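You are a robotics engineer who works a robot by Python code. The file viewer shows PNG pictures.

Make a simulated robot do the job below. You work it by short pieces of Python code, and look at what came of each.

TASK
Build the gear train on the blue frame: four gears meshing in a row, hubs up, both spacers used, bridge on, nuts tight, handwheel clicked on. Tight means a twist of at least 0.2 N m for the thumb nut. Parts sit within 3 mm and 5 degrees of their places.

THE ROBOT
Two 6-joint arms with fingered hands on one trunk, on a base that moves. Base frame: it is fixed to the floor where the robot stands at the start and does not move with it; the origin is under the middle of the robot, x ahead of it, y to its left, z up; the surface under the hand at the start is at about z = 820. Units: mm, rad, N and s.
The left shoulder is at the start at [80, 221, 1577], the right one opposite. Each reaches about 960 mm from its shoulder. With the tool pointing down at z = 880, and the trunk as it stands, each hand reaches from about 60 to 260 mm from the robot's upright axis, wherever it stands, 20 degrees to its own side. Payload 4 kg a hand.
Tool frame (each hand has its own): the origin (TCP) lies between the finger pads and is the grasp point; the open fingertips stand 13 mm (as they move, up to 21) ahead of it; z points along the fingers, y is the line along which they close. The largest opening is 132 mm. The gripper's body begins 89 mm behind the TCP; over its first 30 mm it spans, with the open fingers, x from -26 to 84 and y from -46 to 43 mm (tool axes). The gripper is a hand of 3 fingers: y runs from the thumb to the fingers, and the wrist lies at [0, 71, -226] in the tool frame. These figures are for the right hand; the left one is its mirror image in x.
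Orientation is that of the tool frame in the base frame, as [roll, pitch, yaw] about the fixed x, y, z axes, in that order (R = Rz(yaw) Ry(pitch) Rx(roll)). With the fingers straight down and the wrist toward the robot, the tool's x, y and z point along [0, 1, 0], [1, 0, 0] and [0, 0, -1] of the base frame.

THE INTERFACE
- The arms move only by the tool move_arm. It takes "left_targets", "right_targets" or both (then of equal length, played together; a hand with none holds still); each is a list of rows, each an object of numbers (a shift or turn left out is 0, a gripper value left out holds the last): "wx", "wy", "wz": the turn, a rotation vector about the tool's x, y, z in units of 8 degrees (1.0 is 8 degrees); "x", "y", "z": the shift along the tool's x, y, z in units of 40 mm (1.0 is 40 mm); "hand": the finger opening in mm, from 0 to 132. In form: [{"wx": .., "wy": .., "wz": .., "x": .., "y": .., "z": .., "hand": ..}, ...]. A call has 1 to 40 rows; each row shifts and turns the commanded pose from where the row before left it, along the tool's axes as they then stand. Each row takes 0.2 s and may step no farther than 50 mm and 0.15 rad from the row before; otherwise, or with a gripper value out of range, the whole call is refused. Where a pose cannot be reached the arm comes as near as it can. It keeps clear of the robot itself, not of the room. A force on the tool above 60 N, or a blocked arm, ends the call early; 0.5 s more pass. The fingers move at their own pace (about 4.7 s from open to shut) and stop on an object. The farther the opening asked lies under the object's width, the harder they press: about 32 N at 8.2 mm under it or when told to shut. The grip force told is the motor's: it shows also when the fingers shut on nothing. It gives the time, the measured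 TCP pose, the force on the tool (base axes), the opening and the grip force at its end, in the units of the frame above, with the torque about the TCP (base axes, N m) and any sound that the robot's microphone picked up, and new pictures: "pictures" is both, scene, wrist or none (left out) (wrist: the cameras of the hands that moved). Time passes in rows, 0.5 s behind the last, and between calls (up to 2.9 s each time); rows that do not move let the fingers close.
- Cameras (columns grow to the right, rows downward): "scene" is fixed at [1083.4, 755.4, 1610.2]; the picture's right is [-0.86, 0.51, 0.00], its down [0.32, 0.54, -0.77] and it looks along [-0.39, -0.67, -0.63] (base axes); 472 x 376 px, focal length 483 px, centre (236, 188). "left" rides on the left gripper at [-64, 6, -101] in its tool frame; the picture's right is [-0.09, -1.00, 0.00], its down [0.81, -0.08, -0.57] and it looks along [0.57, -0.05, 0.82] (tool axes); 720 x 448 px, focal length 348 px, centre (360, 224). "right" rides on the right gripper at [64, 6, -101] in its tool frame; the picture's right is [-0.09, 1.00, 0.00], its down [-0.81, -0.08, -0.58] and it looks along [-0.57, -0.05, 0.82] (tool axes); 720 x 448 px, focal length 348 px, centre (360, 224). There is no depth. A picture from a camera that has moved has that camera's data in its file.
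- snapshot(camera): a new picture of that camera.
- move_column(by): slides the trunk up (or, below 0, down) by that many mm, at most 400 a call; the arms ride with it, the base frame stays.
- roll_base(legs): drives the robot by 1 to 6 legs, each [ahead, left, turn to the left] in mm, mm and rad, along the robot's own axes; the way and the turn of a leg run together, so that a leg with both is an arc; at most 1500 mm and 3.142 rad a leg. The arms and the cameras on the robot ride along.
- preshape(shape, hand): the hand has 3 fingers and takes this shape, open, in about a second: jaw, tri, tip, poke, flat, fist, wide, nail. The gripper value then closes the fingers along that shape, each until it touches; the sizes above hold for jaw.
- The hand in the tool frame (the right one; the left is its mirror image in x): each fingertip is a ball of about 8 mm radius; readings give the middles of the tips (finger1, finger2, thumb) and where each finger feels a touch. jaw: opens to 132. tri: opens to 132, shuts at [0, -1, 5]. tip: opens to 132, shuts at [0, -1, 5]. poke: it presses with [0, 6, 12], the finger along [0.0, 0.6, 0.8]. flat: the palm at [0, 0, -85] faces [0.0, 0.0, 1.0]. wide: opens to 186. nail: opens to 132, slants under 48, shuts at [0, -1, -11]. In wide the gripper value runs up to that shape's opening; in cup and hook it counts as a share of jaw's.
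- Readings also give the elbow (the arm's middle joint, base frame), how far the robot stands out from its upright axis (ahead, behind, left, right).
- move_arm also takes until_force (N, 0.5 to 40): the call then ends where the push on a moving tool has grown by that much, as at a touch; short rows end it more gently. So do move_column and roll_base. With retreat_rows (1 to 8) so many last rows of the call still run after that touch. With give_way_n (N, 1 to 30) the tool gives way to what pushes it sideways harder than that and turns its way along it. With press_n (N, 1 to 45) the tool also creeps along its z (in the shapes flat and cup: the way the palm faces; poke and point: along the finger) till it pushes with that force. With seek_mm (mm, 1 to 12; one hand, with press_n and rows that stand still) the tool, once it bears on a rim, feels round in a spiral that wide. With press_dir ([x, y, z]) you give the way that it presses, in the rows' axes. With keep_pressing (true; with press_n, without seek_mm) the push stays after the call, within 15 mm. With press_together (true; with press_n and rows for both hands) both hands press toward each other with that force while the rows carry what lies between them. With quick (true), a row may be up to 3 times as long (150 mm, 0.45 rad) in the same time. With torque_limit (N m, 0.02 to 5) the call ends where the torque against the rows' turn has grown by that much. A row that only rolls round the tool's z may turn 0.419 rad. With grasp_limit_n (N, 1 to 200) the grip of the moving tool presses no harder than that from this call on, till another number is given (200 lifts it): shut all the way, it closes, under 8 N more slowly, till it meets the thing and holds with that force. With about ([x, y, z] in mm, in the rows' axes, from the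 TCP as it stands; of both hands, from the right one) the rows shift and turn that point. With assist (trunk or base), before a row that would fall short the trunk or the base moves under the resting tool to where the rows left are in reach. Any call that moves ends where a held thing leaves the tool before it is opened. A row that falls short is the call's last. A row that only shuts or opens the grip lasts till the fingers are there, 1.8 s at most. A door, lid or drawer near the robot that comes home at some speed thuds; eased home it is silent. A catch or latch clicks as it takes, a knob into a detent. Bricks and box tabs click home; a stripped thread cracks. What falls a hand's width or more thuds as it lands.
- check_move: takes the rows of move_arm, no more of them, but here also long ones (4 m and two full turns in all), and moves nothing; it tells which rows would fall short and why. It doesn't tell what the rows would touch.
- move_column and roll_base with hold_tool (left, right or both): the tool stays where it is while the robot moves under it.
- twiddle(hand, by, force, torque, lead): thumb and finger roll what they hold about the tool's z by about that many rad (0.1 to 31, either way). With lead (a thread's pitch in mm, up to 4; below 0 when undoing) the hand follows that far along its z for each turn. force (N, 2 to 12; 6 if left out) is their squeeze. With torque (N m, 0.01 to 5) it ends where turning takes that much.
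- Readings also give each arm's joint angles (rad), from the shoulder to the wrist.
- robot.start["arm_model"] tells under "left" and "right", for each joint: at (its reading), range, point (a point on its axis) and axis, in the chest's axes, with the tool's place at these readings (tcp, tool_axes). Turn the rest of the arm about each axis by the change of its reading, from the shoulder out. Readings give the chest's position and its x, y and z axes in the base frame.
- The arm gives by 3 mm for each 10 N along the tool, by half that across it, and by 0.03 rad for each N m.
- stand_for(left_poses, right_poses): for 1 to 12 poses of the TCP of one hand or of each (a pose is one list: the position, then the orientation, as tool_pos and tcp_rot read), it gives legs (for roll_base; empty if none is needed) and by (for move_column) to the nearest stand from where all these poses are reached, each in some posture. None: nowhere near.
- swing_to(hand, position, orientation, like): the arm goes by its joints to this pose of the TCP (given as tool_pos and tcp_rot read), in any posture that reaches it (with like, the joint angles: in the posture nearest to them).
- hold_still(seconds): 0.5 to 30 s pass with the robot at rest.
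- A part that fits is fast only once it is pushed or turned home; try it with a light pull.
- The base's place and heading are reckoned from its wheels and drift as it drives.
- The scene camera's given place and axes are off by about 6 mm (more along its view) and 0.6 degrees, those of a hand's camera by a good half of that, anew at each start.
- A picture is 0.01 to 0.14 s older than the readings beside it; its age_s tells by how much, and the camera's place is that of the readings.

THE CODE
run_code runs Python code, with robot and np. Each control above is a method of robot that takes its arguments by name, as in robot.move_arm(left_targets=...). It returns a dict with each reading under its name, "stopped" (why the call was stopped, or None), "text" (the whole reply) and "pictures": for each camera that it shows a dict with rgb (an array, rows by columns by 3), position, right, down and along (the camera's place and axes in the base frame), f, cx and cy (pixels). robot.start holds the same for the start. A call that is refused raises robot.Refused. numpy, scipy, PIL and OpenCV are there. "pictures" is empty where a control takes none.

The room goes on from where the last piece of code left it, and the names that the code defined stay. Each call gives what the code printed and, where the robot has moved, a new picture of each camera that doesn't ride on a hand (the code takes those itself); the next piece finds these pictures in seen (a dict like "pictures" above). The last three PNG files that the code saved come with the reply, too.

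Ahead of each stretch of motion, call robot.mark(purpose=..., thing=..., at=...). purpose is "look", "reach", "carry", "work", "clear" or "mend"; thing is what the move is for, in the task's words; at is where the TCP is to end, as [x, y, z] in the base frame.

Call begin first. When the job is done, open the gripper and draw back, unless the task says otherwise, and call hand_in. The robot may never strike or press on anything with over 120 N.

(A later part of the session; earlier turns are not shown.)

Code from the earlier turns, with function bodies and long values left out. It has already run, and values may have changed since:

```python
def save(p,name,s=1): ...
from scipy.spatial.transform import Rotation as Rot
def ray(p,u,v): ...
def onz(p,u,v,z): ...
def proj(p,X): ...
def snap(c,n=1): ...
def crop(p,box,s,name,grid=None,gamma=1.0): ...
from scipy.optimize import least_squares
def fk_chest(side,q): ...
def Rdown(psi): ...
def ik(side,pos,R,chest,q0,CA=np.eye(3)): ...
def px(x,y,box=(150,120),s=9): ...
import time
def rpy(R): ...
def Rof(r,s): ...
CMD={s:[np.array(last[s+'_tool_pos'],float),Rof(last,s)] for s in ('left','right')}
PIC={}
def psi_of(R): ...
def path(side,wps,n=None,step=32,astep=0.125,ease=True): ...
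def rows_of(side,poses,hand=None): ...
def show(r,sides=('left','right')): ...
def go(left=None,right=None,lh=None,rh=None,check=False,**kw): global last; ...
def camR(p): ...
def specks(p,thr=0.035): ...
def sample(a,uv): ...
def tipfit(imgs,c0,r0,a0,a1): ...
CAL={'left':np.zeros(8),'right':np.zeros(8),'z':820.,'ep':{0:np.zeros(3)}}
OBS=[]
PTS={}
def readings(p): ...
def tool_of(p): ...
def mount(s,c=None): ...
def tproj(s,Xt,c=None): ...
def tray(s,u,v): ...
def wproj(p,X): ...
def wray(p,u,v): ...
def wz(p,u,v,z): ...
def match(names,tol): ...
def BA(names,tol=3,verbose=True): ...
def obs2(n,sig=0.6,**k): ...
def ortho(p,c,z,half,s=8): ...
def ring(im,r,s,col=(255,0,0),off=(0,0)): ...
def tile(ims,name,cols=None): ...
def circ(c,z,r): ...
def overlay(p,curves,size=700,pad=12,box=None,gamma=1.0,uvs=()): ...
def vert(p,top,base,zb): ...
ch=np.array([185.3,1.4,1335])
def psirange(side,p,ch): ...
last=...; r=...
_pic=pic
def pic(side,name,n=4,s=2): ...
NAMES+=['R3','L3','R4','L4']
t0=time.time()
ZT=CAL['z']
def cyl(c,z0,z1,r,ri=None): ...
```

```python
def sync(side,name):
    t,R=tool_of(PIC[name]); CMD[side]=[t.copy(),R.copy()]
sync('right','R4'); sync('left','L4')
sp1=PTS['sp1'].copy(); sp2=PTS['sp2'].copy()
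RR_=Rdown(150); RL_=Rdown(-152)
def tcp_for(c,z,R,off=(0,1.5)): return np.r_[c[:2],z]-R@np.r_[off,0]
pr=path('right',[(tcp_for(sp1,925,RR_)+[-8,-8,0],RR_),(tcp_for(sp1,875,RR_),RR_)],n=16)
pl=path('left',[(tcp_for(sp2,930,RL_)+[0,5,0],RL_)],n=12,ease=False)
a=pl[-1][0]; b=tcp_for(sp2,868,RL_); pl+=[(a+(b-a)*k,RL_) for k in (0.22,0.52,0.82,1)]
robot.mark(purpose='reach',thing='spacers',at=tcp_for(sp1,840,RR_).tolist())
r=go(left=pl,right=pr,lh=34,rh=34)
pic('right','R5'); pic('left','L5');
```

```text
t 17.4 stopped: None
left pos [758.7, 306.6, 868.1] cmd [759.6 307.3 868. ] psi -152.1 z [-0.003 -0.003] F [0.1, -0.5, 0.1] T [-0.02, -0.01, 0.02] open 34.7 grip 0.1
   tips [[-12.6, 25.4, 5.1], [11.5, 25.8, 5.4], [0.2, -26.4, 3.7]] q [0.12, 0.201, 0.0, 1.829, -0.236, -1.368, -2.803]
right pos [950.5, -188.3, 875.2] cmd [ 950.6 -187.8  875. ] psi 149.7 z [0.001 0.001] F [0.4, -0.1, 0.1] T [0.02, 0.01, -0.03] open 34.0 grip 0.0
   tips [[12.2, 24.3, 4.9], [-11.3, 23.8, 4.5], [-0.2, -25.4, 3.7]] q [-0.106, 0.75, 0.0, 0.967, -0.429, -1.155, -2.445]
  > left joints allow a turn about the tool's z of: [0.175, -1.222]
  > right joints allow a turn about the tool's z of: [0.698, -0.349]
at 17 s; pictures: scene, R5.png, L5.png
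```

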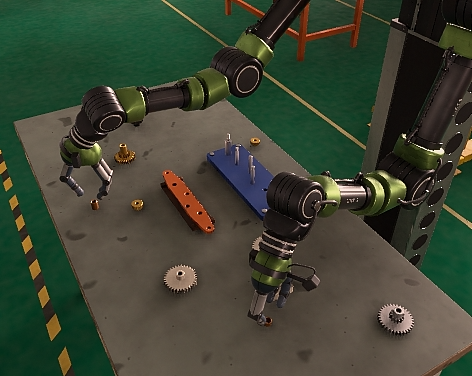

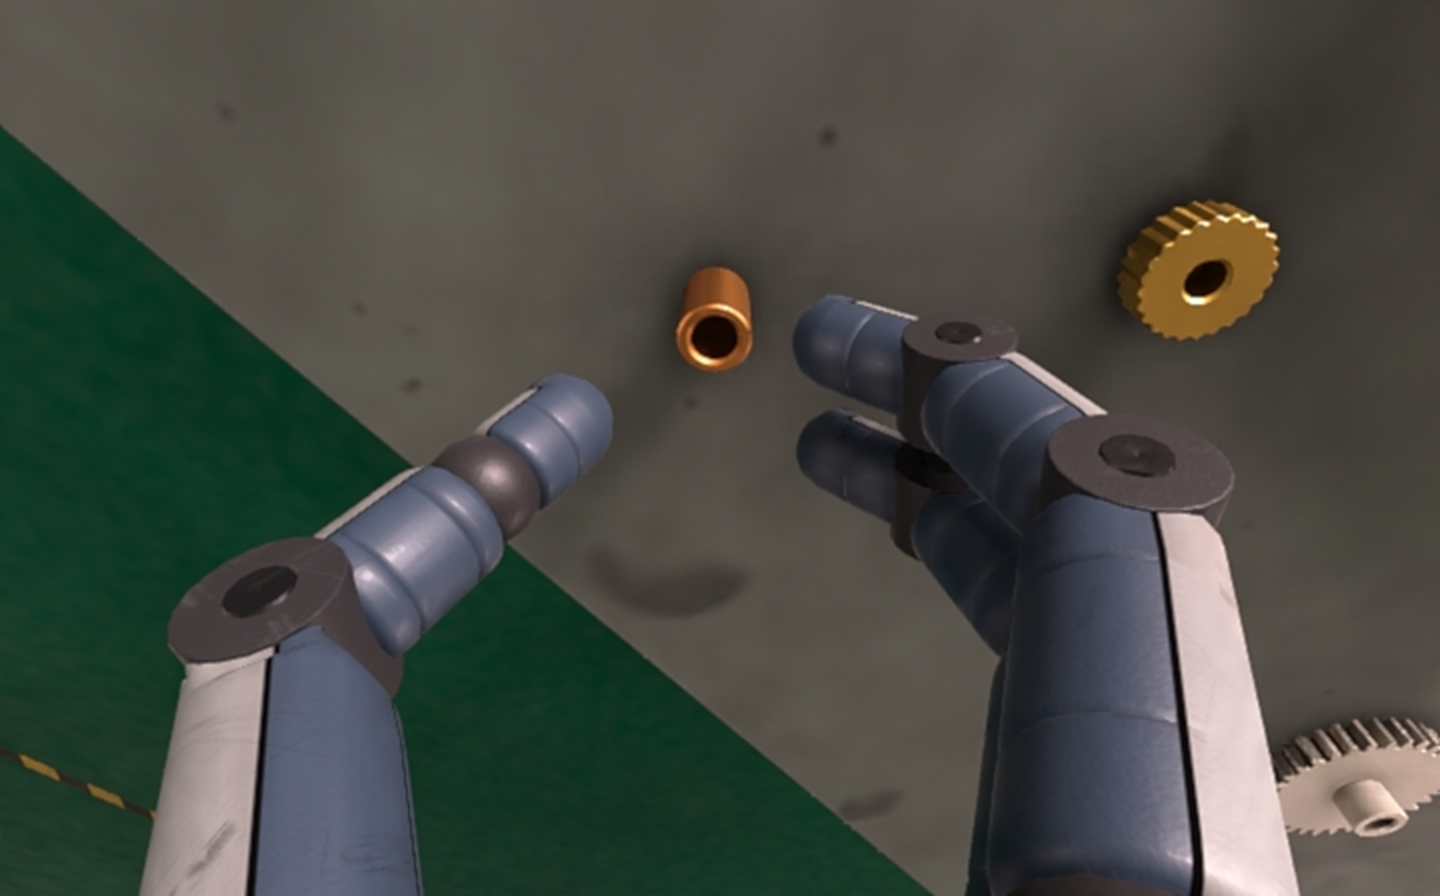

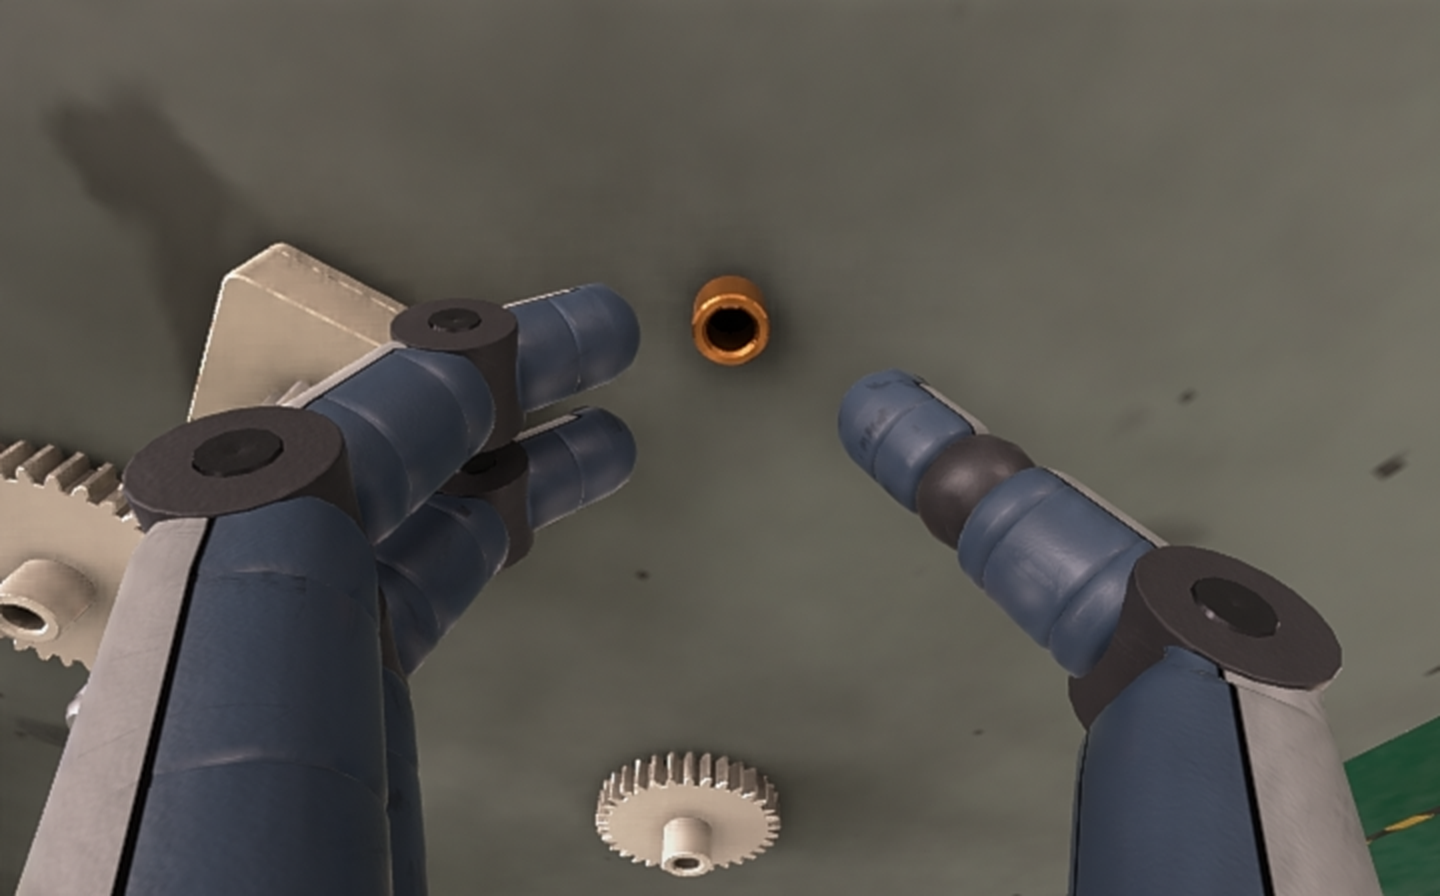

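```python
obs2('R5',0.4,sp1=(714.5,337.5),nut1=(1207.5,280.5),g1=(1382,823))
obs2('L5',0.4,sp2=(731.5,328.5),g1=(686,863),g2=(23,616))
obs2('L2',g2=(551.2,611))
def tplane(s,u,v,ax,val):
    o,d=tray(s,u,v); return o+d*(val-o[ax])/d[ax]
print('joints',[tplane('right',u/2,v/2,0,x).round(0) for u,v,x in [(958,331,21.5),(1137,456,22.5),(259,590,11),(1195,332,21.5),(1257,477,22.5),(192,615,11)]])
BA(NAMES,2.5,2); ZT=CAL['z']
def intool(name,X):
    t,R=tool_of(PIC[name]); return (np.asarray(X)-t)@R
print(intool('R5',PTS['sp1']),intool('L5',PTS['sp2']),intool('L5',PTS['shaft']))
sp1=wz(PIC['R5'],714.5/2,337.5/2,ZT+21.5); sp2=wz(PIC['L5'],731.5/2,328.5/2,ZT+10.5); print(sp1,sp2)
tile([overlay(PIC['R5'],cyl(sp1,ZT+.7,ZT+21.3,8,5.2),600),overlay(PIC['L5'],cyl(sp2,ZT+.7,ZT+10.3,8,5.2),600)],'a.png',2)
```

```text
joints [array([ 22.,  39., -14.]), array([ 22.,  48., -46.]), array([ 11., -51., -46.]), array([ 22.,  68., -20.]), array([ 22.,  57., -51.]), array([ 11., -57., -49.])]
L [2.2238, 3.3788, 4.4535, 0.0038, 0.0021, -0.0009, 0.0005, -0.0001] 
R [3.2189, 3.5615, -2.5982, -0.0018, 0.0001, -0.0029, -0.0002, -0.0006] 
sd [0.3752, 0.2988, 0.4852, 0.0009, 0.0011, 0.001, 0.0009, 0.0017, 0.4635] z 820.66 {0: array([0.894, 0.971, 0.002]), 1: array([-0., -0., -0.])} specks 67
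R5 n 10 med 0.08 bad 0 est-tcp [ 0.4  0.1 -0.6  0.2 -0.9  0.4] est-cam [ 0.2  1.4 -1.1 -1.7 -0.  -0.7] est-cmd [ 0.2 -0.4 -0.4]
L5 n 9 med 0.10 bad 0 est-tcp [ 0.4  0.5 -0.1  0.8 -1.2  0.6] est-cam [-0.  -1.1  0.1 -0.5  0.9  0.1] est-cmd [-0.5 -0.3  0. ]
b0 [739.4 -24.  840.1] sd [0.5 0.7 0.7] res [0.2 0.2 0.2]
b1 [755.1 -61.5 840.1] sd [0.6 0.6 0.7] res [0.1 0.2 0.2]
b2 [ 736.4 -104.   840. ] sd [0.5 0.5 0.6] res [0.2 0.2 0.2 0.3]
b3 [ 748.9 -153.1  840.1] sd [0.5 0.5 0.7] res [0.1 0.2 0.6 0.4]
bL [744.4  32.  840. ] sd [0.7 0.8 0.7] res [0.3 0.3]
bR [ 745.1 -208.   839.6] sd [0.9 0.6 1.9] res [0.1 0.1]
brass [ 813.4 -351.9  864.4] sd [1.6 0.9 2.2] res [0.4 0.2]
g1 [859.7 125.9 843. ] sd [0.5 0.6 0.5] res [0.7 0.2 0.2 0.1 0.1]
g2 [648.3 143.8 842.6] sd [0.5 0.9 0.7] res [0.  0.1]
nut1 [ 857.1 -135.7  836.3] sd [0.4 0.6 0.8] res [0.7 0.2 0.1]
shaft [699.2 239.3 907.5] sd [0.5 0.8 0.8] res [0.3 0.4]
sp1 [ 948.8 -187.6  841.5] sd [0.5 0.5 0.8] res [0.5 0.1 0.1 0.1]
sp2 [758.4 306.4 830.9] sd [0.5 0.5 0.7] res [0.6 0.6 0.6 0.1]
[ 0.553  2.118 33.099] [ 0.24   0.929 37.149] [ 31.756  84.837 -39.315]
[ 948.602 -187.885  842.157] [758.325 306.438 831.157]
at 17 s; pictures: a.png
```

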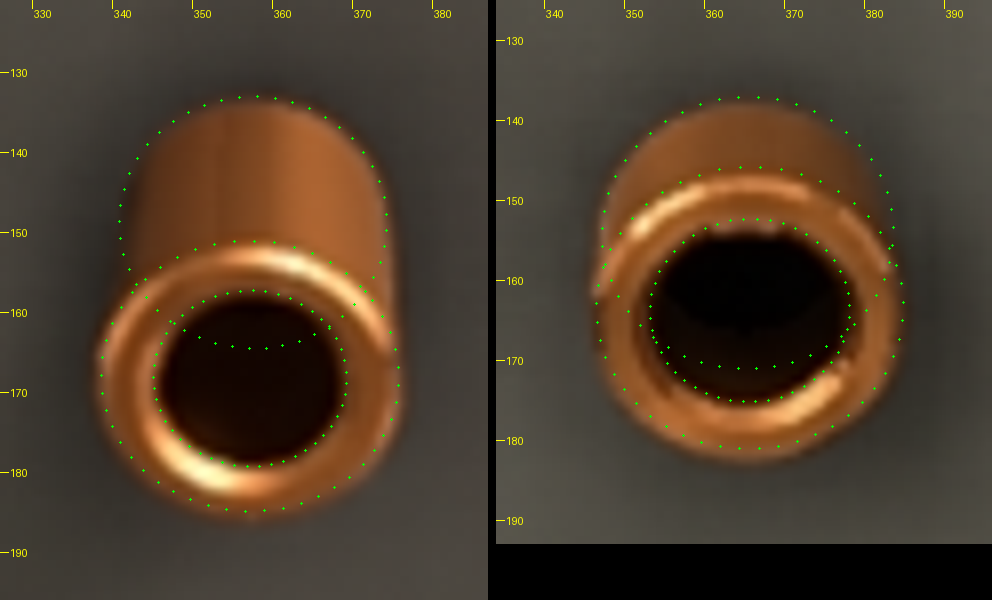

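```python
sync('right','R5'); sync('left','L5')
gr=tcp_for(PTS['sp1'],835.8,RR_,(0,2.4)); gl=tcp_for(PTS['sp2'],833.8,RL_,(-0.2,2.4))
robot.mark(purpose='reach',thing='spacers',at=gr.tolist())
r=go(left=path('left',[(gl,RL_)],n=5),right=path('right',[(gr,RR_)],n=5),lh=22,rh=22)
def still(side,n): return [(CMD[side][0].copy(),CMD[side][1].copy()) for i in range(n)]
if max(abs(r['left_force'][2]),abs(r['right_force'][2]))<5:
    r=go(left=still('left',1),right=still('right',1),lh=0,rh=0,grasp_limit_n=10)
pic('right','R6',s=0); pic('left','L6',s=0)
tile([crop(PIC['R6'],(280,120,440,280),5,None,10),crop(PIC['L6'],(280,120,440,280),5,None,10)],'a.png')
```

```text
t 18.8 stopped: None
left pos [762.9, 306.6, 835.6] cmd [760.6 307.3 833.8] psi -152.1 z [-0.    -0.003] F [-1.0, -0.7, 2.3] T [0.0, 0.04, 0.0] open 20.5 grip 0.0
   tips [[-12.8, 19.3, 5.9], [12.3, 19.2, 5.6], [-0.3, -19.6, 4.0]] q [0.12, 0.182, 0.0, 1.754, -0.243, -1.278, -2.78]
right pos [949.5, -188.7, 836.5] cmd [ 950.9 -188.8  835.8] psi 150.3 z [-0.002 -0.001] F [0.3, -0.2, -0.4] T [0.01, -0.01, -0.04] open 22.2 grip 0.0
   tips [[13.1, 19.3, 5.1], [-11.2, 18.4, 4.5], [0.0, -20.1, 3.2]] q [-0.105, 0.756, 0.0, 0.85, -0.447, -1.052, -2.403]
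  > left_touch: [[-13.1, 17.6, 15.2], [10.5, 18.5, 14.8], -]
  > left joints allow a turn about the tool's z of: [0.175, -1.396]
  > right joints allow a turn about the tool's z of: [0.524, -0.349]
t 20.3 stopped: None
left pos [761.3, 306.8, 835.0] cmd [760.6 307.3 833.8] psi -152.1 z [-0.003 -0.003] F [0.8, 0.4, 1.7] T [0.0, -0.01, 0.04] open 7.7 grip 9.4
   tips [[-12.5, 10.6, 5.2], [11.8, 10.0, 4.6], [0.6, -11.7, 3.2]] q [0.12, 0.182, 0.0, 1.752, -0.243, -1.276, -2.78]
right pos [949.5, -188.7, 836.3] cmd [ 950.9 -188.8  835.8] psi 150.3 z [-0.003  0.   ] F [0.3, -0.2, -0.3] T [-0.03, 0.0, -0.01] open 8.2 grip 9.8
   tips [[11.8, 10.2, 5.1], [-12.2, 10.7, 5.0], [-0.2, -10.5, 2.4]] q [-0.105, 0.754, 0.0, 0.85, -0.449, -1.052, -2.403]
  > left_mean force: [-0.08, -0.45, 2.51]
  > left_touch: [[-7.9, 7.7, 6.3], [7.3, 6.0, 4.8], [0.2, -4.6, 4.5]]
  > right_mean force: [0.17, -0.06, 0.13]
  > right_touch: [[5.6, 6.9, 3.6], [-7.3, 7.7, 4.5], [0.1, -6.0, 3.9]]
  > left joints allow a turn about the tool's z of: [0.175, -1.396]
  > right joints allow a turn about the tool's z of: [0.524, -0.349]
at 20 s; pictures: scene, a.png
```

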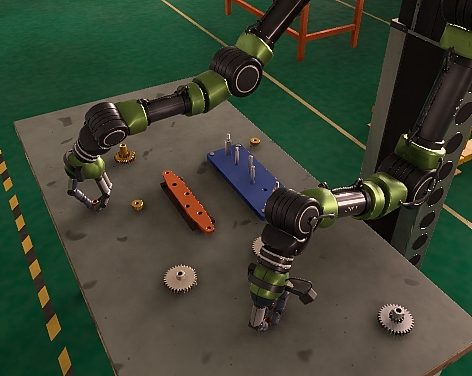

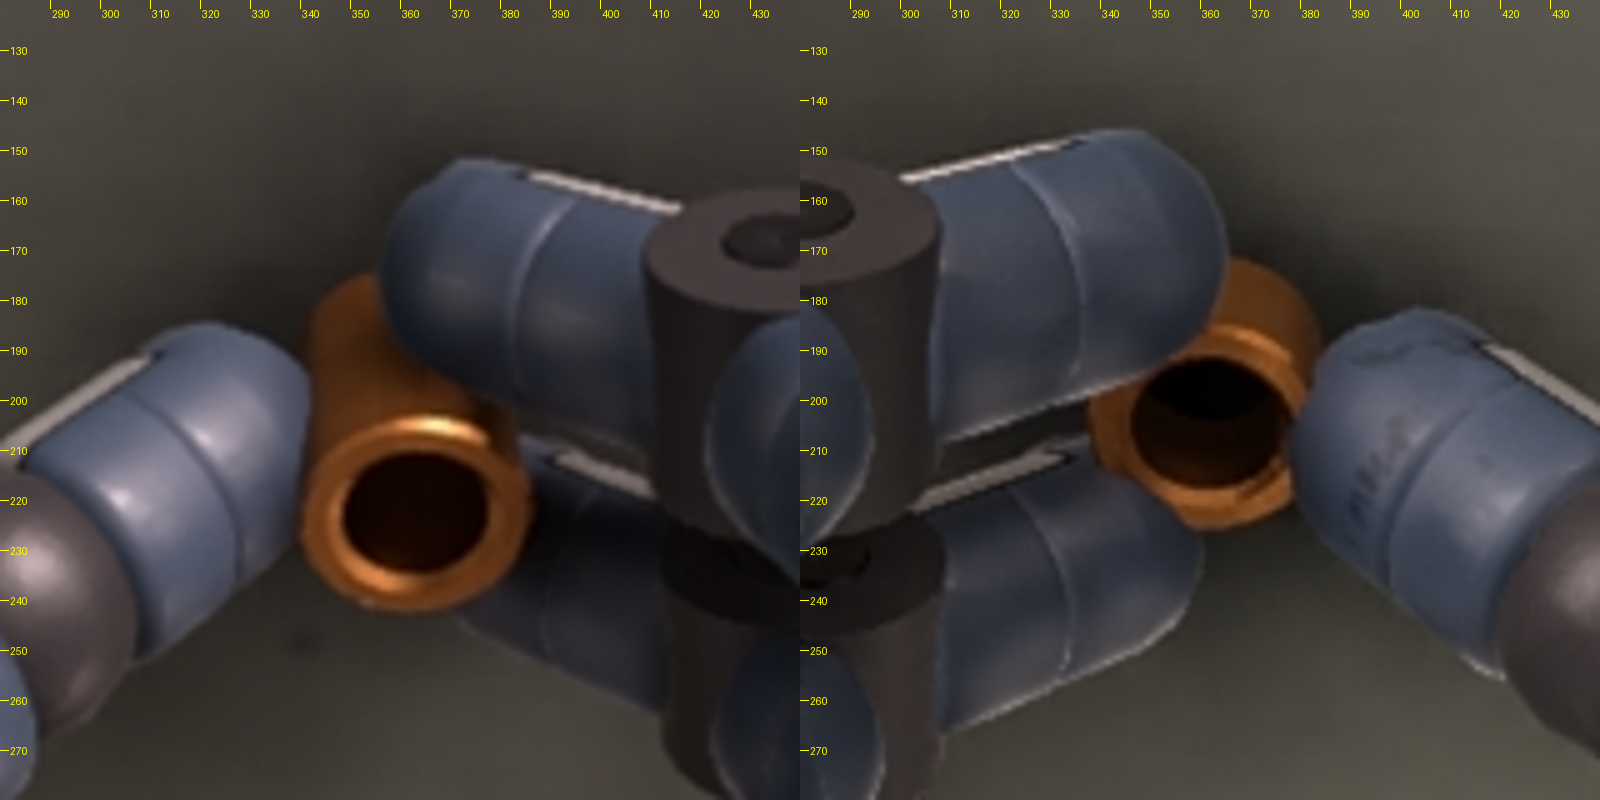

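```python
a3=np.array([562.5,-152.5]); RR_=Rdown(165); RL_=Rdown(-165)
def up(side,dz): return (CMD[side][0]+[0,0,dz],CMD[side][1])
pr=path('right',[up('right',35),([880,-182,935],Rdown(153)),([580,-160,945],RR_)],n=17)
pl=path('left',[up('left',80),([745,285,948],Rdown(-153)),([655,140,950],RL_)],n=17)
go(left=pl,right=pr,check=True)
robot.mark(purpose='carry',thing='long spacer',at=[562,-152,852])
r=go(left=pl,right=pr)
pic('right','R7'); pic('left','L7');
```

```text
every row is in reach
left fingertips at the last pose, as now bent (base frame): [[644.0, 149.0, 944.0], [650.0, 126.0, 944.0], [668.0, 143.0, 946.0]]
right fingertips at the last pose, as now bent (base frame): [[567.0, -171.0, 940.0], [572.0, -148.0, 940.0], [591.0, -165.0, 942.0]]
t 24.4 stopped: None
left pos [655.9, 139.3, 949.0] cmd [655. 140. 950.] psi -165.1 z [-0.003 -0.001] F [-0.1, 0.1, 0.4] T [0.01, -0.06, -0.01] open 7.7 grip 10.4
   tips [[-12.5, 10.6, 5.2], [11.8, 10.0, 4.6], [0.6, -11.7, 3.2]] q [-0.3, 0.077, 0.0, 2.258, -0.351, -1.71, -2.744]
right pos [580.2, -161.3, 946.7] cmd [ 580. -160.  945.] psi 165.5 z [ 0.001 -0.001] F [-0.3, -0.4, 0.5] T [0.01, 0.01, 0.01] open 7.6 grip 10.1
   tips [[11.8, 10.2, 5.1], [-12.2, 10.7, 5.0], [-0.2, -10.5, 2.4]] q [-0.3, -0.136, 0.0, 2.477, -0.351, -1.712, -2.751]
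  > left_touch: [[-7.2, 7.5, 4.9], [7.0, 7.0, 4.9], [-0.1, -5.1, 3.6]]
  > right_touch: [[5.8, 7.4, 4.7], [-7.3, 6.7, 4.9], [0.4, -5.6, 3.8]]
  > left joints allow a turn about the tool's z of: [0.175, -0.698]
  > right joints allow a turn about the tool's z of: [0.698, -0.175]
at 24 s; pictures: scene, R7.png, L7.png
```

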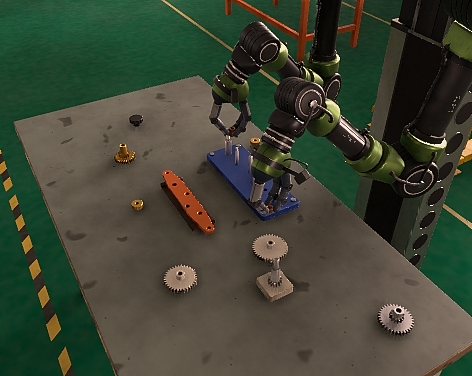

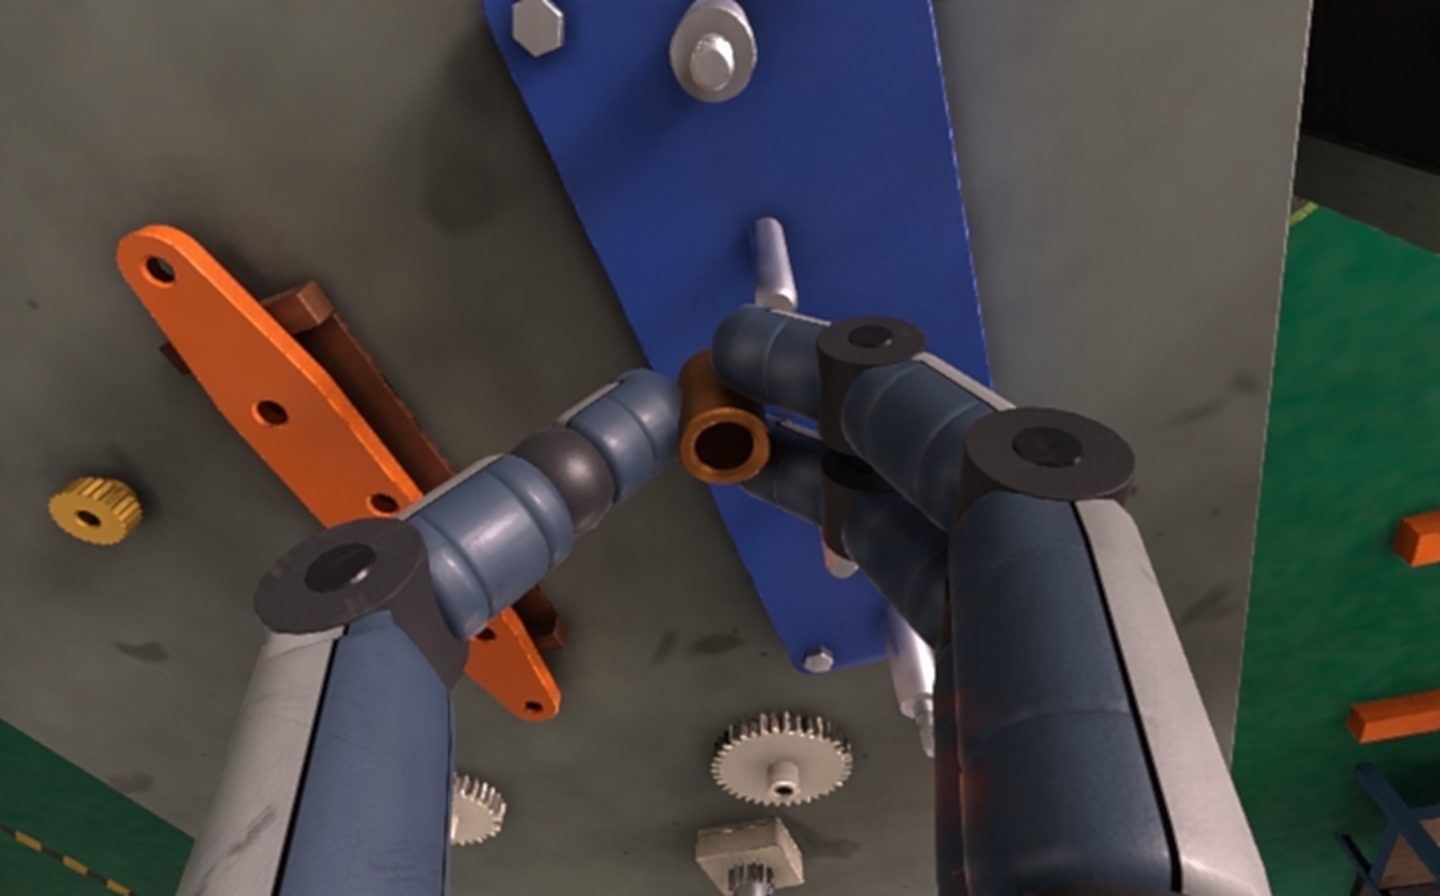

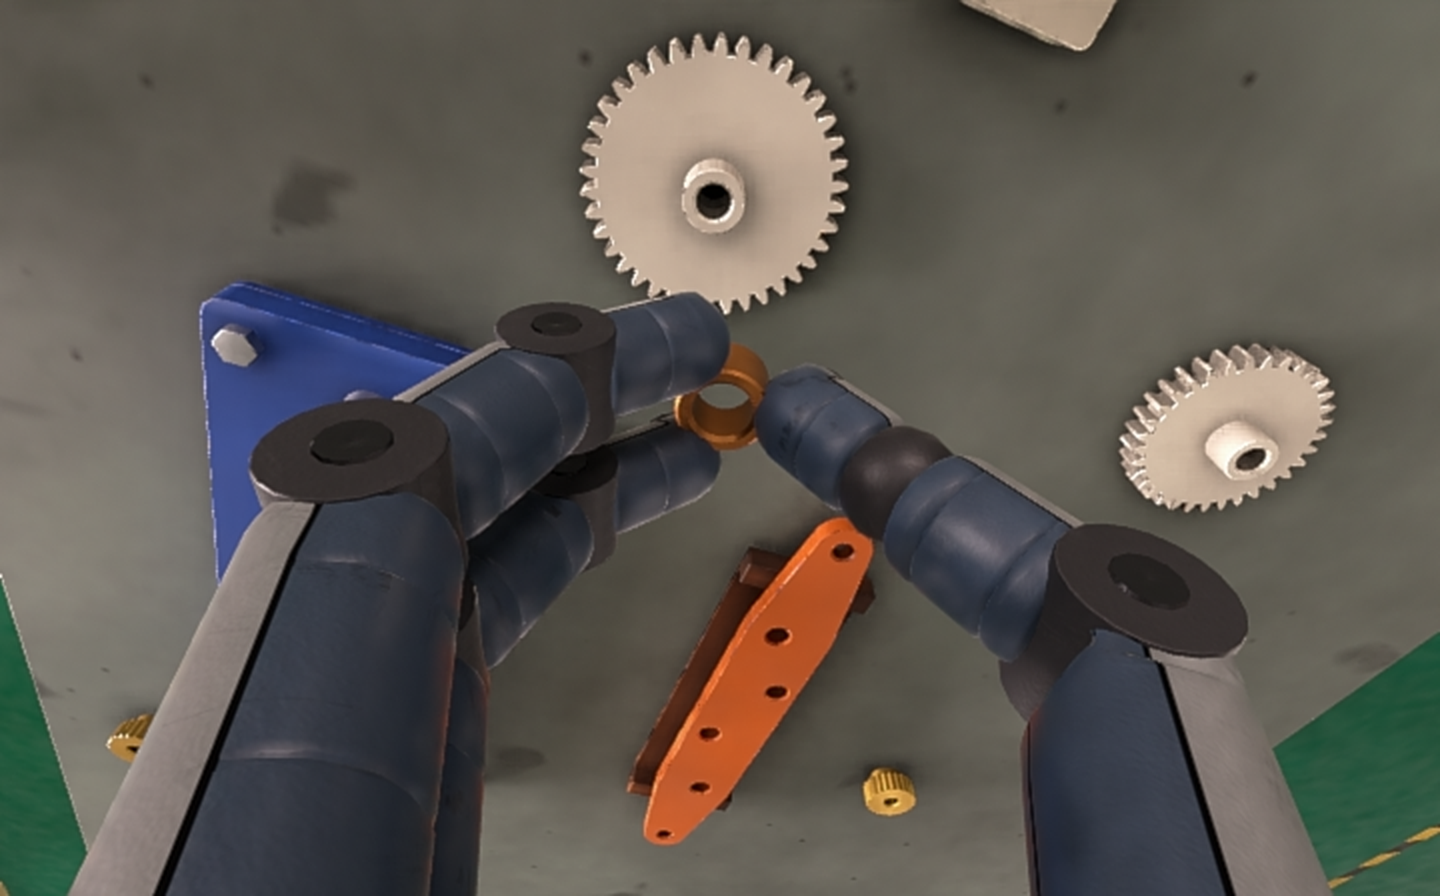

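```python
obs2('R7',bR=(160,269),b3=(269.5,412.5),b2=(382,503),bL=(533.5,707),nut1=(88.5,518),g2=(785.5,790),boltRF=(538,28),boltLF=(819,661),a1=(843,569),studR=(711.5,67))
obs2('R7',1.0,a3=(777,301))
obs2('L7',bL=(843,551.5),b0=(777.5,636),b1=(776.5,692),b2=(709,734),b3=(700,787.5),bR=(664,834),g2=(713.5,202),g1=(1250,460),nut1=(890.5,802),boltLF=(231,347))
obs2('R0',boltRF=(636,24),boltRN=(368.5,54.5),nut2=(205.5,80))
obs2('R2',a3=(1355.2,156.2),a2=(1425,274.6),a1=(1373.4,404))
obs2('L2',boltLF=(368,653))
import io,contextlib
def BAq(k=2,pts=()):
    b=io.StringIO()
    with contextlib.redirect_stdout(b): BA(NAMES,2.5,k)
    for l in b.getvalue().split('\n'):
        w=l.split(' ')[0]
        if l and (w not in PTS or w in pts): print(l)
BAq(4,('a1','a2','a3','studR','boltRF','boltLF','g2','bR','b3','b2','b1','b0','bL')); ZT=CAL['z']
A=PTS['a3']
tile([overlay(PIC['R7'],cyl(A,836.5,A[2]-1.5,5)+[circ(A,A[2],4)],600),crop(PIC['R7'],(325,0,390,60),9,None,10),overlay(PIC['R7'],[circ(PTS['a1'],PTS['a1'][2],4)],500),ring(ortho(PIC['L7'],PTS['g2'],ZT+10,44,7),40.3,7)],'a.png',2)
```

```text
L [2.2655, 3.2558, 4.3042, 0.0041, 0.0016, -0.0007, -0.0003, 0.0002] 
R [3.2208, 3.5625, -2.4092, -0.002, 0.0001, -0.0027, -0.0002, -0.0006] 
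sd [0.3413, 0.2613, 0.4233, 0.0008, 0.0008, 0.0008, 0.0007, 0.0015, 0.3676] z 820.63 {0: array([0.932, 0.792, 0.002]), 1: array([-0., -0., -0.])} specks 71
R6 n 9 med 0.08 bad 0 est-tcp [ 0.6  0.1  0.2 -0.7 -0.6 -0. ] est-cam [-0.8  0.2 -0.1 -0.4 -0.2 -0.3] est-cmd [-0.8  0.2  0.7]
L6 n 3 med 0.06 bad 0 est-tcp [ 0.8  1.1 -0.7 -0.3 -1.7  0.5] est-cam [-0.5 -0.4  1.4  1.   0.7 -0.5] est-cmd [1.5 0.6 0.5]
R7 n 23 med 0.22 bad 2 est-tcp [-0.5 -0.  -0.8  0.8  1.2 -1.1] est-cam [ 1.   0.1  0.3  0.2 -0.7 -0.5] est-cmd [-0.3 -1.3  0.9]
L7 n 21 med 0.14 bad 1 est-tcp [-0.   0.3  0.4  0.8  0.4 -0.6] est-cam [-0.4 -1.5  0.2 -0.5  0.9 -1.3] est-cmd [ 0.9 -0.4 -0.6]
a1 [570.5 -62.9 892.1] sd [0.4 1.  1. ] res [0. 0.]
a2 [525.3 -65.9 849.9] sd [126.  184.8 199.9] res [0.]
a3 [ 564.1 -154.7  892.6] sd [0.7 0.9 1.2] res [3.1 0.4]
b0 [739.5 -24.  840.1] sd [0.4 0.5 0.5] res [0.2 0.1 0.3 0.2]
b1 [755.1 -61.4 839.9] sd [0.4 0.4 0.5] res [0.1 0.2 0.3 0.3]
b2 [ 736.5 -104.3  840.1] sd [0.4 0.4 0.5] res [0.1 0.3 0.2 0.5 0.9 0.2]
b3 [ 749.  -153.4  840.2] sd [0.4 0.4 0.5] res [0.3 0.2 0.6 0.6 0.8 0.5]
bL [744.5  32.1 840. ] sd [0.4 0.5 0.5] res [0.2 0.4 0.3 0.1]
bR [ 745.2 -208.2  839.9] sd [0.5 0.4 0.6] res [0.3 0.2 0.3 0.3]
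boltLF [601.   45.2 840.2] sd [0.5 0.7 0.6] res [  0.1 135.1   0.1]
boltRF [ 602.9 -226.1  841.3] sd [0.4 0.4 1.6] res [0.4 0.5]
g2 [648.3 143.9 842.8] sd [0.4 0.4 0.5] res [0.  0.1 1.  0.3]
studR [ 563.5 -203.6  850. ] sd [ 14.9  30.5 298.1] res [0.]
at 24 s; pictures: a.png
```

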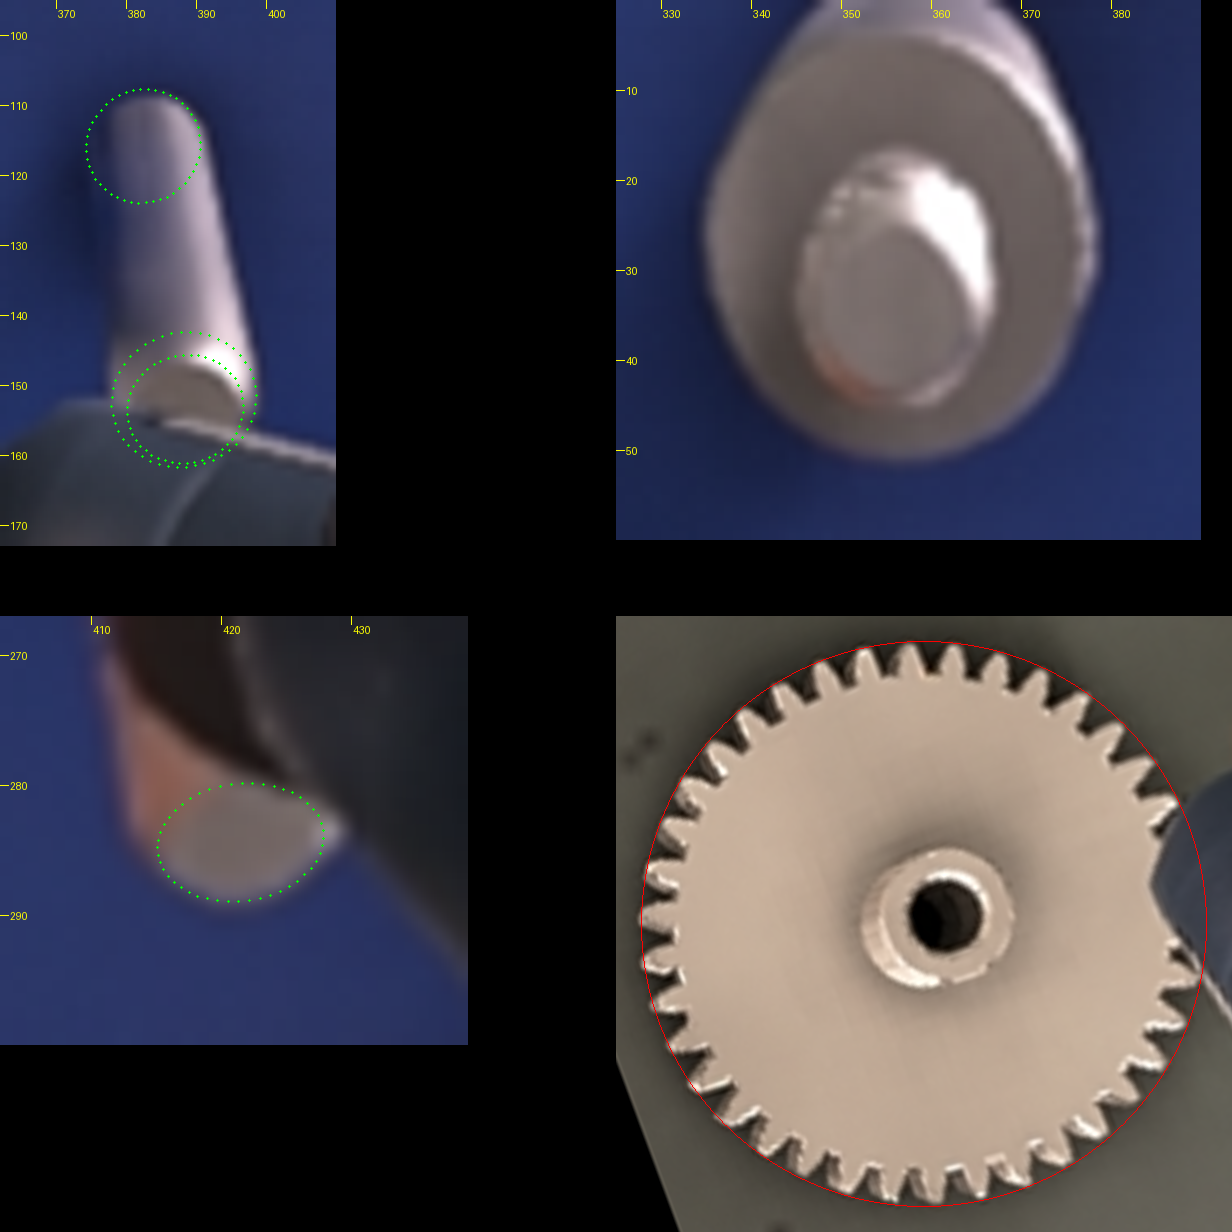

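```python
OBS[:]=[o for o in OBS if not(o[0]=='L7' and o[1]=='boltLF')]
obs2('L7',boltLN=(231,347)); obs2('R7',0.5,a3=(776.4,309),studR=(711,68))
BAq(2,('a1','a3')); ZT=CAL['z']
print('a2',wz(PIC['R2'],712.5,137.3,PTS['a3'][2]))
def tcyl(s,c,z0,z1,r,ri=None): return [tproj(s,k) for k in cyl(c,z0,z1,r,ri)]
zb=tool_of(PIC['R6'])[0][2]-ZT; hR=tplane('right',363,222.5,2,zb-21.3); print('right held',hR,zb)
zl=tool_of(PIC['L6'])[0][2]-ZT; hL=tplane('left',362,204.5,2,zl-10.3); print('left held',hL,zl)
tile([overlay(PIC['R7'],[],600,uvs=tcyl('right',hR,zb-.7,zb-21.3,8,5.15)),overlay(PIC['L7'],[],600,uvs=tcyl('left',hL,zl-.7,zl-10.3,8,5.15)+[tproj('left',circ(hL,zl-.7,5.15))])],'a.png')
print(intool('R7',PTS['a3']))
```

```text
L [2.2668, 3.2495, 4.2982, 0.0041, 0.0016, -0.0007, -0.0003, 0.0002] 
R [3.2019, 3.5627, -2.3954, -0.002, 0.0001, -0.0027, -0.0002, -0.0007] 
sd [0.3409, 0.2613, 0.4231, 0.0008, 0.0008, 0.0008, 0.0007, 0.0015, 0.3675] z 820.62 {0: array([0.93 , 0.826, 0.002]), 1: array([-0., -0., -0.])} specks 71
R7 n 23 med 0.13 bad 2 est-tcp [-0.5 -0.  -0.8  0.9  1.1 -1. ] est-cam [ 1.   0.1  0.3  0.3 -0.8 -0.4] est-cmd [-0.3 -1.3  0.9]
L7 n 21 med 0.11 bad 0 est-tcp [-0.   0.4  0.4  0.8  0.4 -0.6] est-cam [-0.4 -1.5  0.2 -0.4  0.9 -1.3] est-cmd [ 0.9 -0.3 -0.6]
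a1 [570.5 -62.9 892.1] sd [0.4 1.  1. ] res [0.1 0.1]
a3 [ 564.4 -154.5  893.1] sd [0.4 0.5 0.8] res [0.1 0.1]
a2 [ 552.517 -105.751  893.088]
right held [-0.925  4.256 -5.407] 15.892669994554694
left held [-0.521  2.683  3.42 ] 13.72047662781506
[-2.79  16.604 52.812]
at 24 s; pictures: a.png
```

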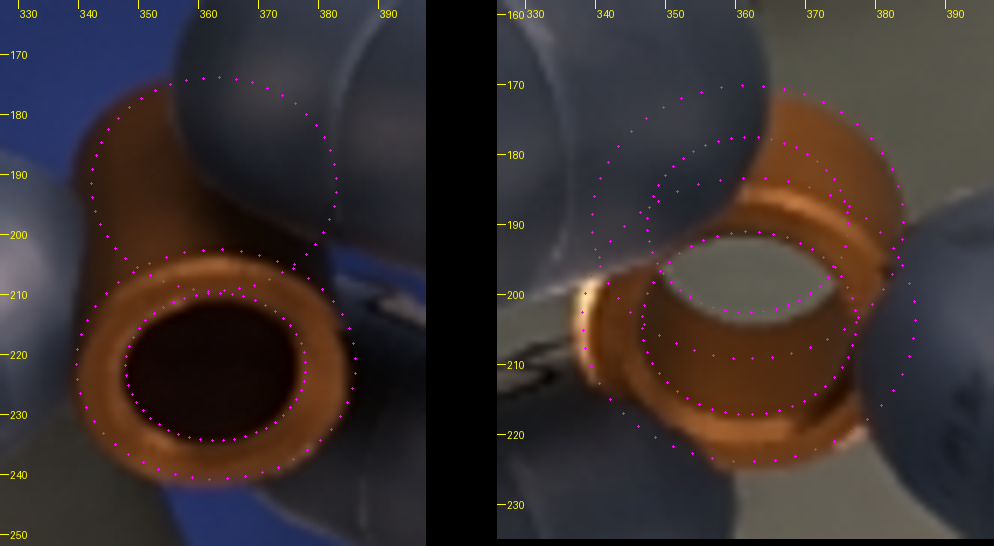

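```python
def Rtilt(psi,d):
    d=np.array(d,float); d/=np.linalg.norm(d); ax=np.cross(d,[0,0,1.])
    return Rdown(psi)@Rot.from_rotvec(ax).as_matrix()
def place(X,R,h): return np.array(X,float)-R@np.array(h,float)
def loc(name,tol=4,sd=(0.55,0.0012)):
    p=PIC[name]; p.pop('est',None); t0,R0=tool_of(p)
    if 'sp' not in p: p['sp']=specks(p)
    X=[];U=[];S=[]
    for u,v,_ in p['sp']:
        W=wz(p,u,v,CAL['z']); dd=np.linalg.norm(CAL['specks']-W,axis=1); j=dd.argmin()
        if dd[j]<tol: X.append(CAL['specks'][j]);U.append((u,v));S.append(0.35)
    ns=len(X); lab=[]
    for o in OBS:
        if o[0]==name and o[1] in PTS: X.append(PTS[o[1]]);U.append(o[2:4]);S.append(o[4]);lab.append(o[1])
    if not X: print(name,'no features'); return
    X=np.array(X);U=np.array(U);S=np.array(S)[:,None]
    def f(x):
        R=Rot.from_rotvec(x[3:]).as_matrix()@R0; e=(tproj(p['side'],(X-t0-x[:3])@R)-U)/S; m=np.linalg.norm(e,axis=1,keepdims=True)+1e-9
        return np.r_[(e/m*np.sqrt(4*np.log1p(m**2/4))).ravel(),x[:3]/sd[0],x[3:]/sd[1]]
    s=least_squares(f,np.zeros(6),x_scale=[1,1,1,.003,.003,.003]); p['est']=(t0+s.x[:3],Rot.from_rotvec(s.x[3:]).as_matrix()@R0)
    e=np.linalg.norm(wproj(p,X)-U,axis=1)
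    print(name,'specks',ns,'med %.2f'%np.median(e),dict(zip(lab,e[ns:].round(1))),'shift',s.x[:3].round(1),'est',p['est'][0].round(1),'est-cmd',(p['est'][0]-p['cmd'][0]).round(1),'sd',np.sqrt(np.diag(np.linalg.inv(s.jac.T@s.jac)))[:3].round(2))
def world(name,h):
    t,R=tool_of(PIC[name]); return t+R@np.array(h,float)
hR=np.array([-0.9,2.8,15.9]); RR_=Rtilt(165,[0,-0.055,1]); A3=np.array([564.4,-154.4,892.7])
tg=place(A3+[0,0,4],RR_,hR); sync('right','R7')
robot.mark(purpose='carry',thing='long spacer',at=place([*A3[:2],837],RR_,hR).tolist())
r=go(right=path('right',[(tg+[2,-1,12],RR_),(tg,RR_)],n=4))
pic('right','R8'); loc('R8'); print(world('R8',hR)-A3)
```

```text
t 26.4 stopped: None
right pos [568.6, -156.2, 912.7] cmd [ 567.7 -156.2  912.4] psi 164.9 z [-0.052  0.018] F [0.3, 0.6, 0.0] T [0.03, -0.02, 0.03] open 7.6 grip 10.0
   tips [[11.8, 10.2, 5.1], [-12.2, 10.7, 5.0], [-0.2, -10.5, 2.4]] q [-0.305, -0.188, 0.0, 2.419, -0.328, -1.662, -2.697]
  > left_touch: [[-7.2, 7.1, 5.1], [7.5, 6.9, 5.5], [0.2, -4.7, 4.1]]
  > right_touch: [[5.9, 6.7, 5.2], [-7.1, 7.3, 5.4], [0.3, -5.0, 3.4]]
  > right joints allow a turn about the tool's z of: [0.698, -0.175]
R8 specks 9 med 0.14 {} shift [-0.4 -0.1  0. ] est [ 568.2 -156.1  912.6] est-cmd [0.5 0.1 0.2] sd [0.2  0.18 0.22]
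[0.517 0.178 4.188]
at 26 s; pictures: scene, R8.png
```

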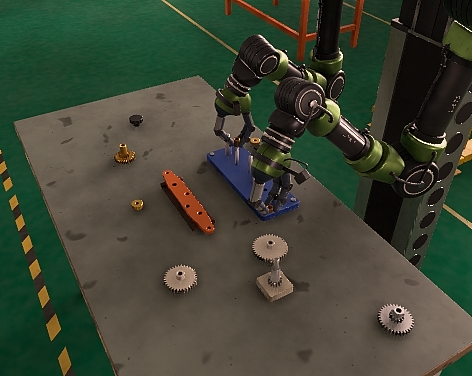

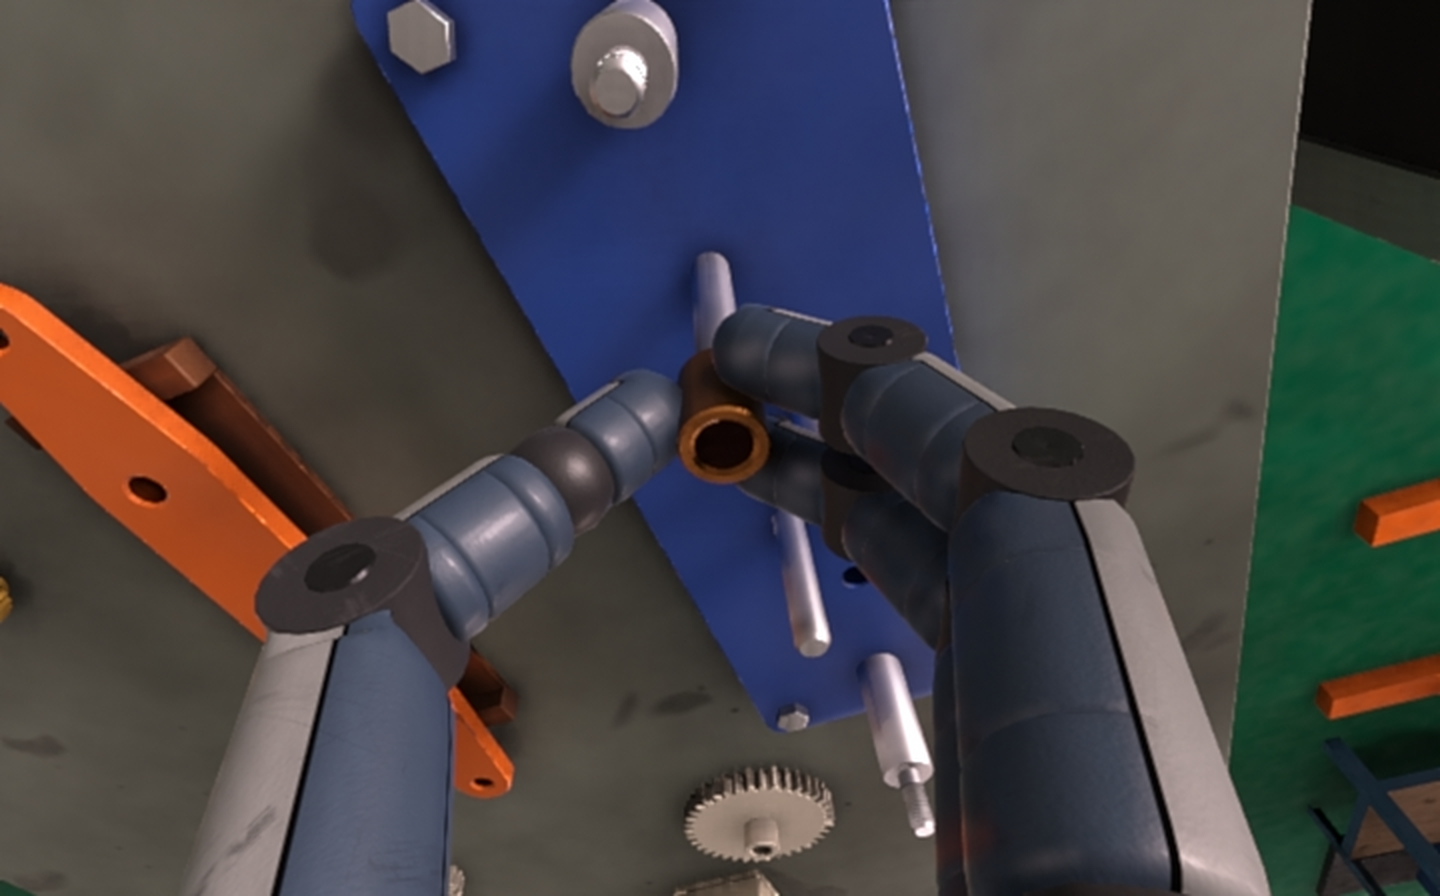

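```python
obs2('R8',b3=(147.5,490.5),bL=(484,783),boltRF=(418,37),boltLF=(793.5,720),a1=(814.5,648),studR=(614.5,94),studL=(925,831),hole=(856,576.5))
def down(side,xy,steps,turn=None):
    p,R=CMD[side]; p=p+np.r_[xy[:2],0]; out=[]
    for i,s in enumerate(steps):
        p=p-[0,0,s]; out.append((p.copy(),R.copy()))
    return out
sync('right','R8'); e=world('R8',hR)-A3
r=go(right=down('right',-e,[2.5]*5+[5]*9+[2,1.5]),until_force=5)
pic('right','R9',s=1); loc('R9'); print(world('R9',hR))
```

```text
t 30.0 stopped: None
right pos [568.0, -157.3, 851.5] cmd [ 567.7 -156.3  851.6] psi 164.9 z [-0.052  0.018] F [-0.5, 4.0, -0.6] T [-0.01, 0.02, -0.02] open 8.5 grip 9.9
   tips [[11.8, 10.2, 5.1], [-11.5, 10.6, 4.5], [-0.2, -10.5, 2.4]] q [-0.304, -0.272, 0.0, 2.293, -0.328, -1.463, -2.63]
  > left_touch: [[-6.6, 6.7, 4.7], [7.1, 7.2, 4.8], [0.3, -5.1, 4.2]]
  > right_touch: [[6.7, 7.3, 3.5], [-6.9, 8.0, 4.2], [-0.3, -4.1, 3.6]]
  > right joints allow a turn about the tool's z of: [0.873, -0.349]
R9 specks 5 med 0.18 {} shift [-0.1  0.9  0.5] est [ 567.7 -156.1  851.8] est-cmd [-0.   0.2  0.2] sd [0.21 0.14 0.19]
[ 564.392 -154.196  836.045]
at 30 s; pictures: scene, R9.png
```

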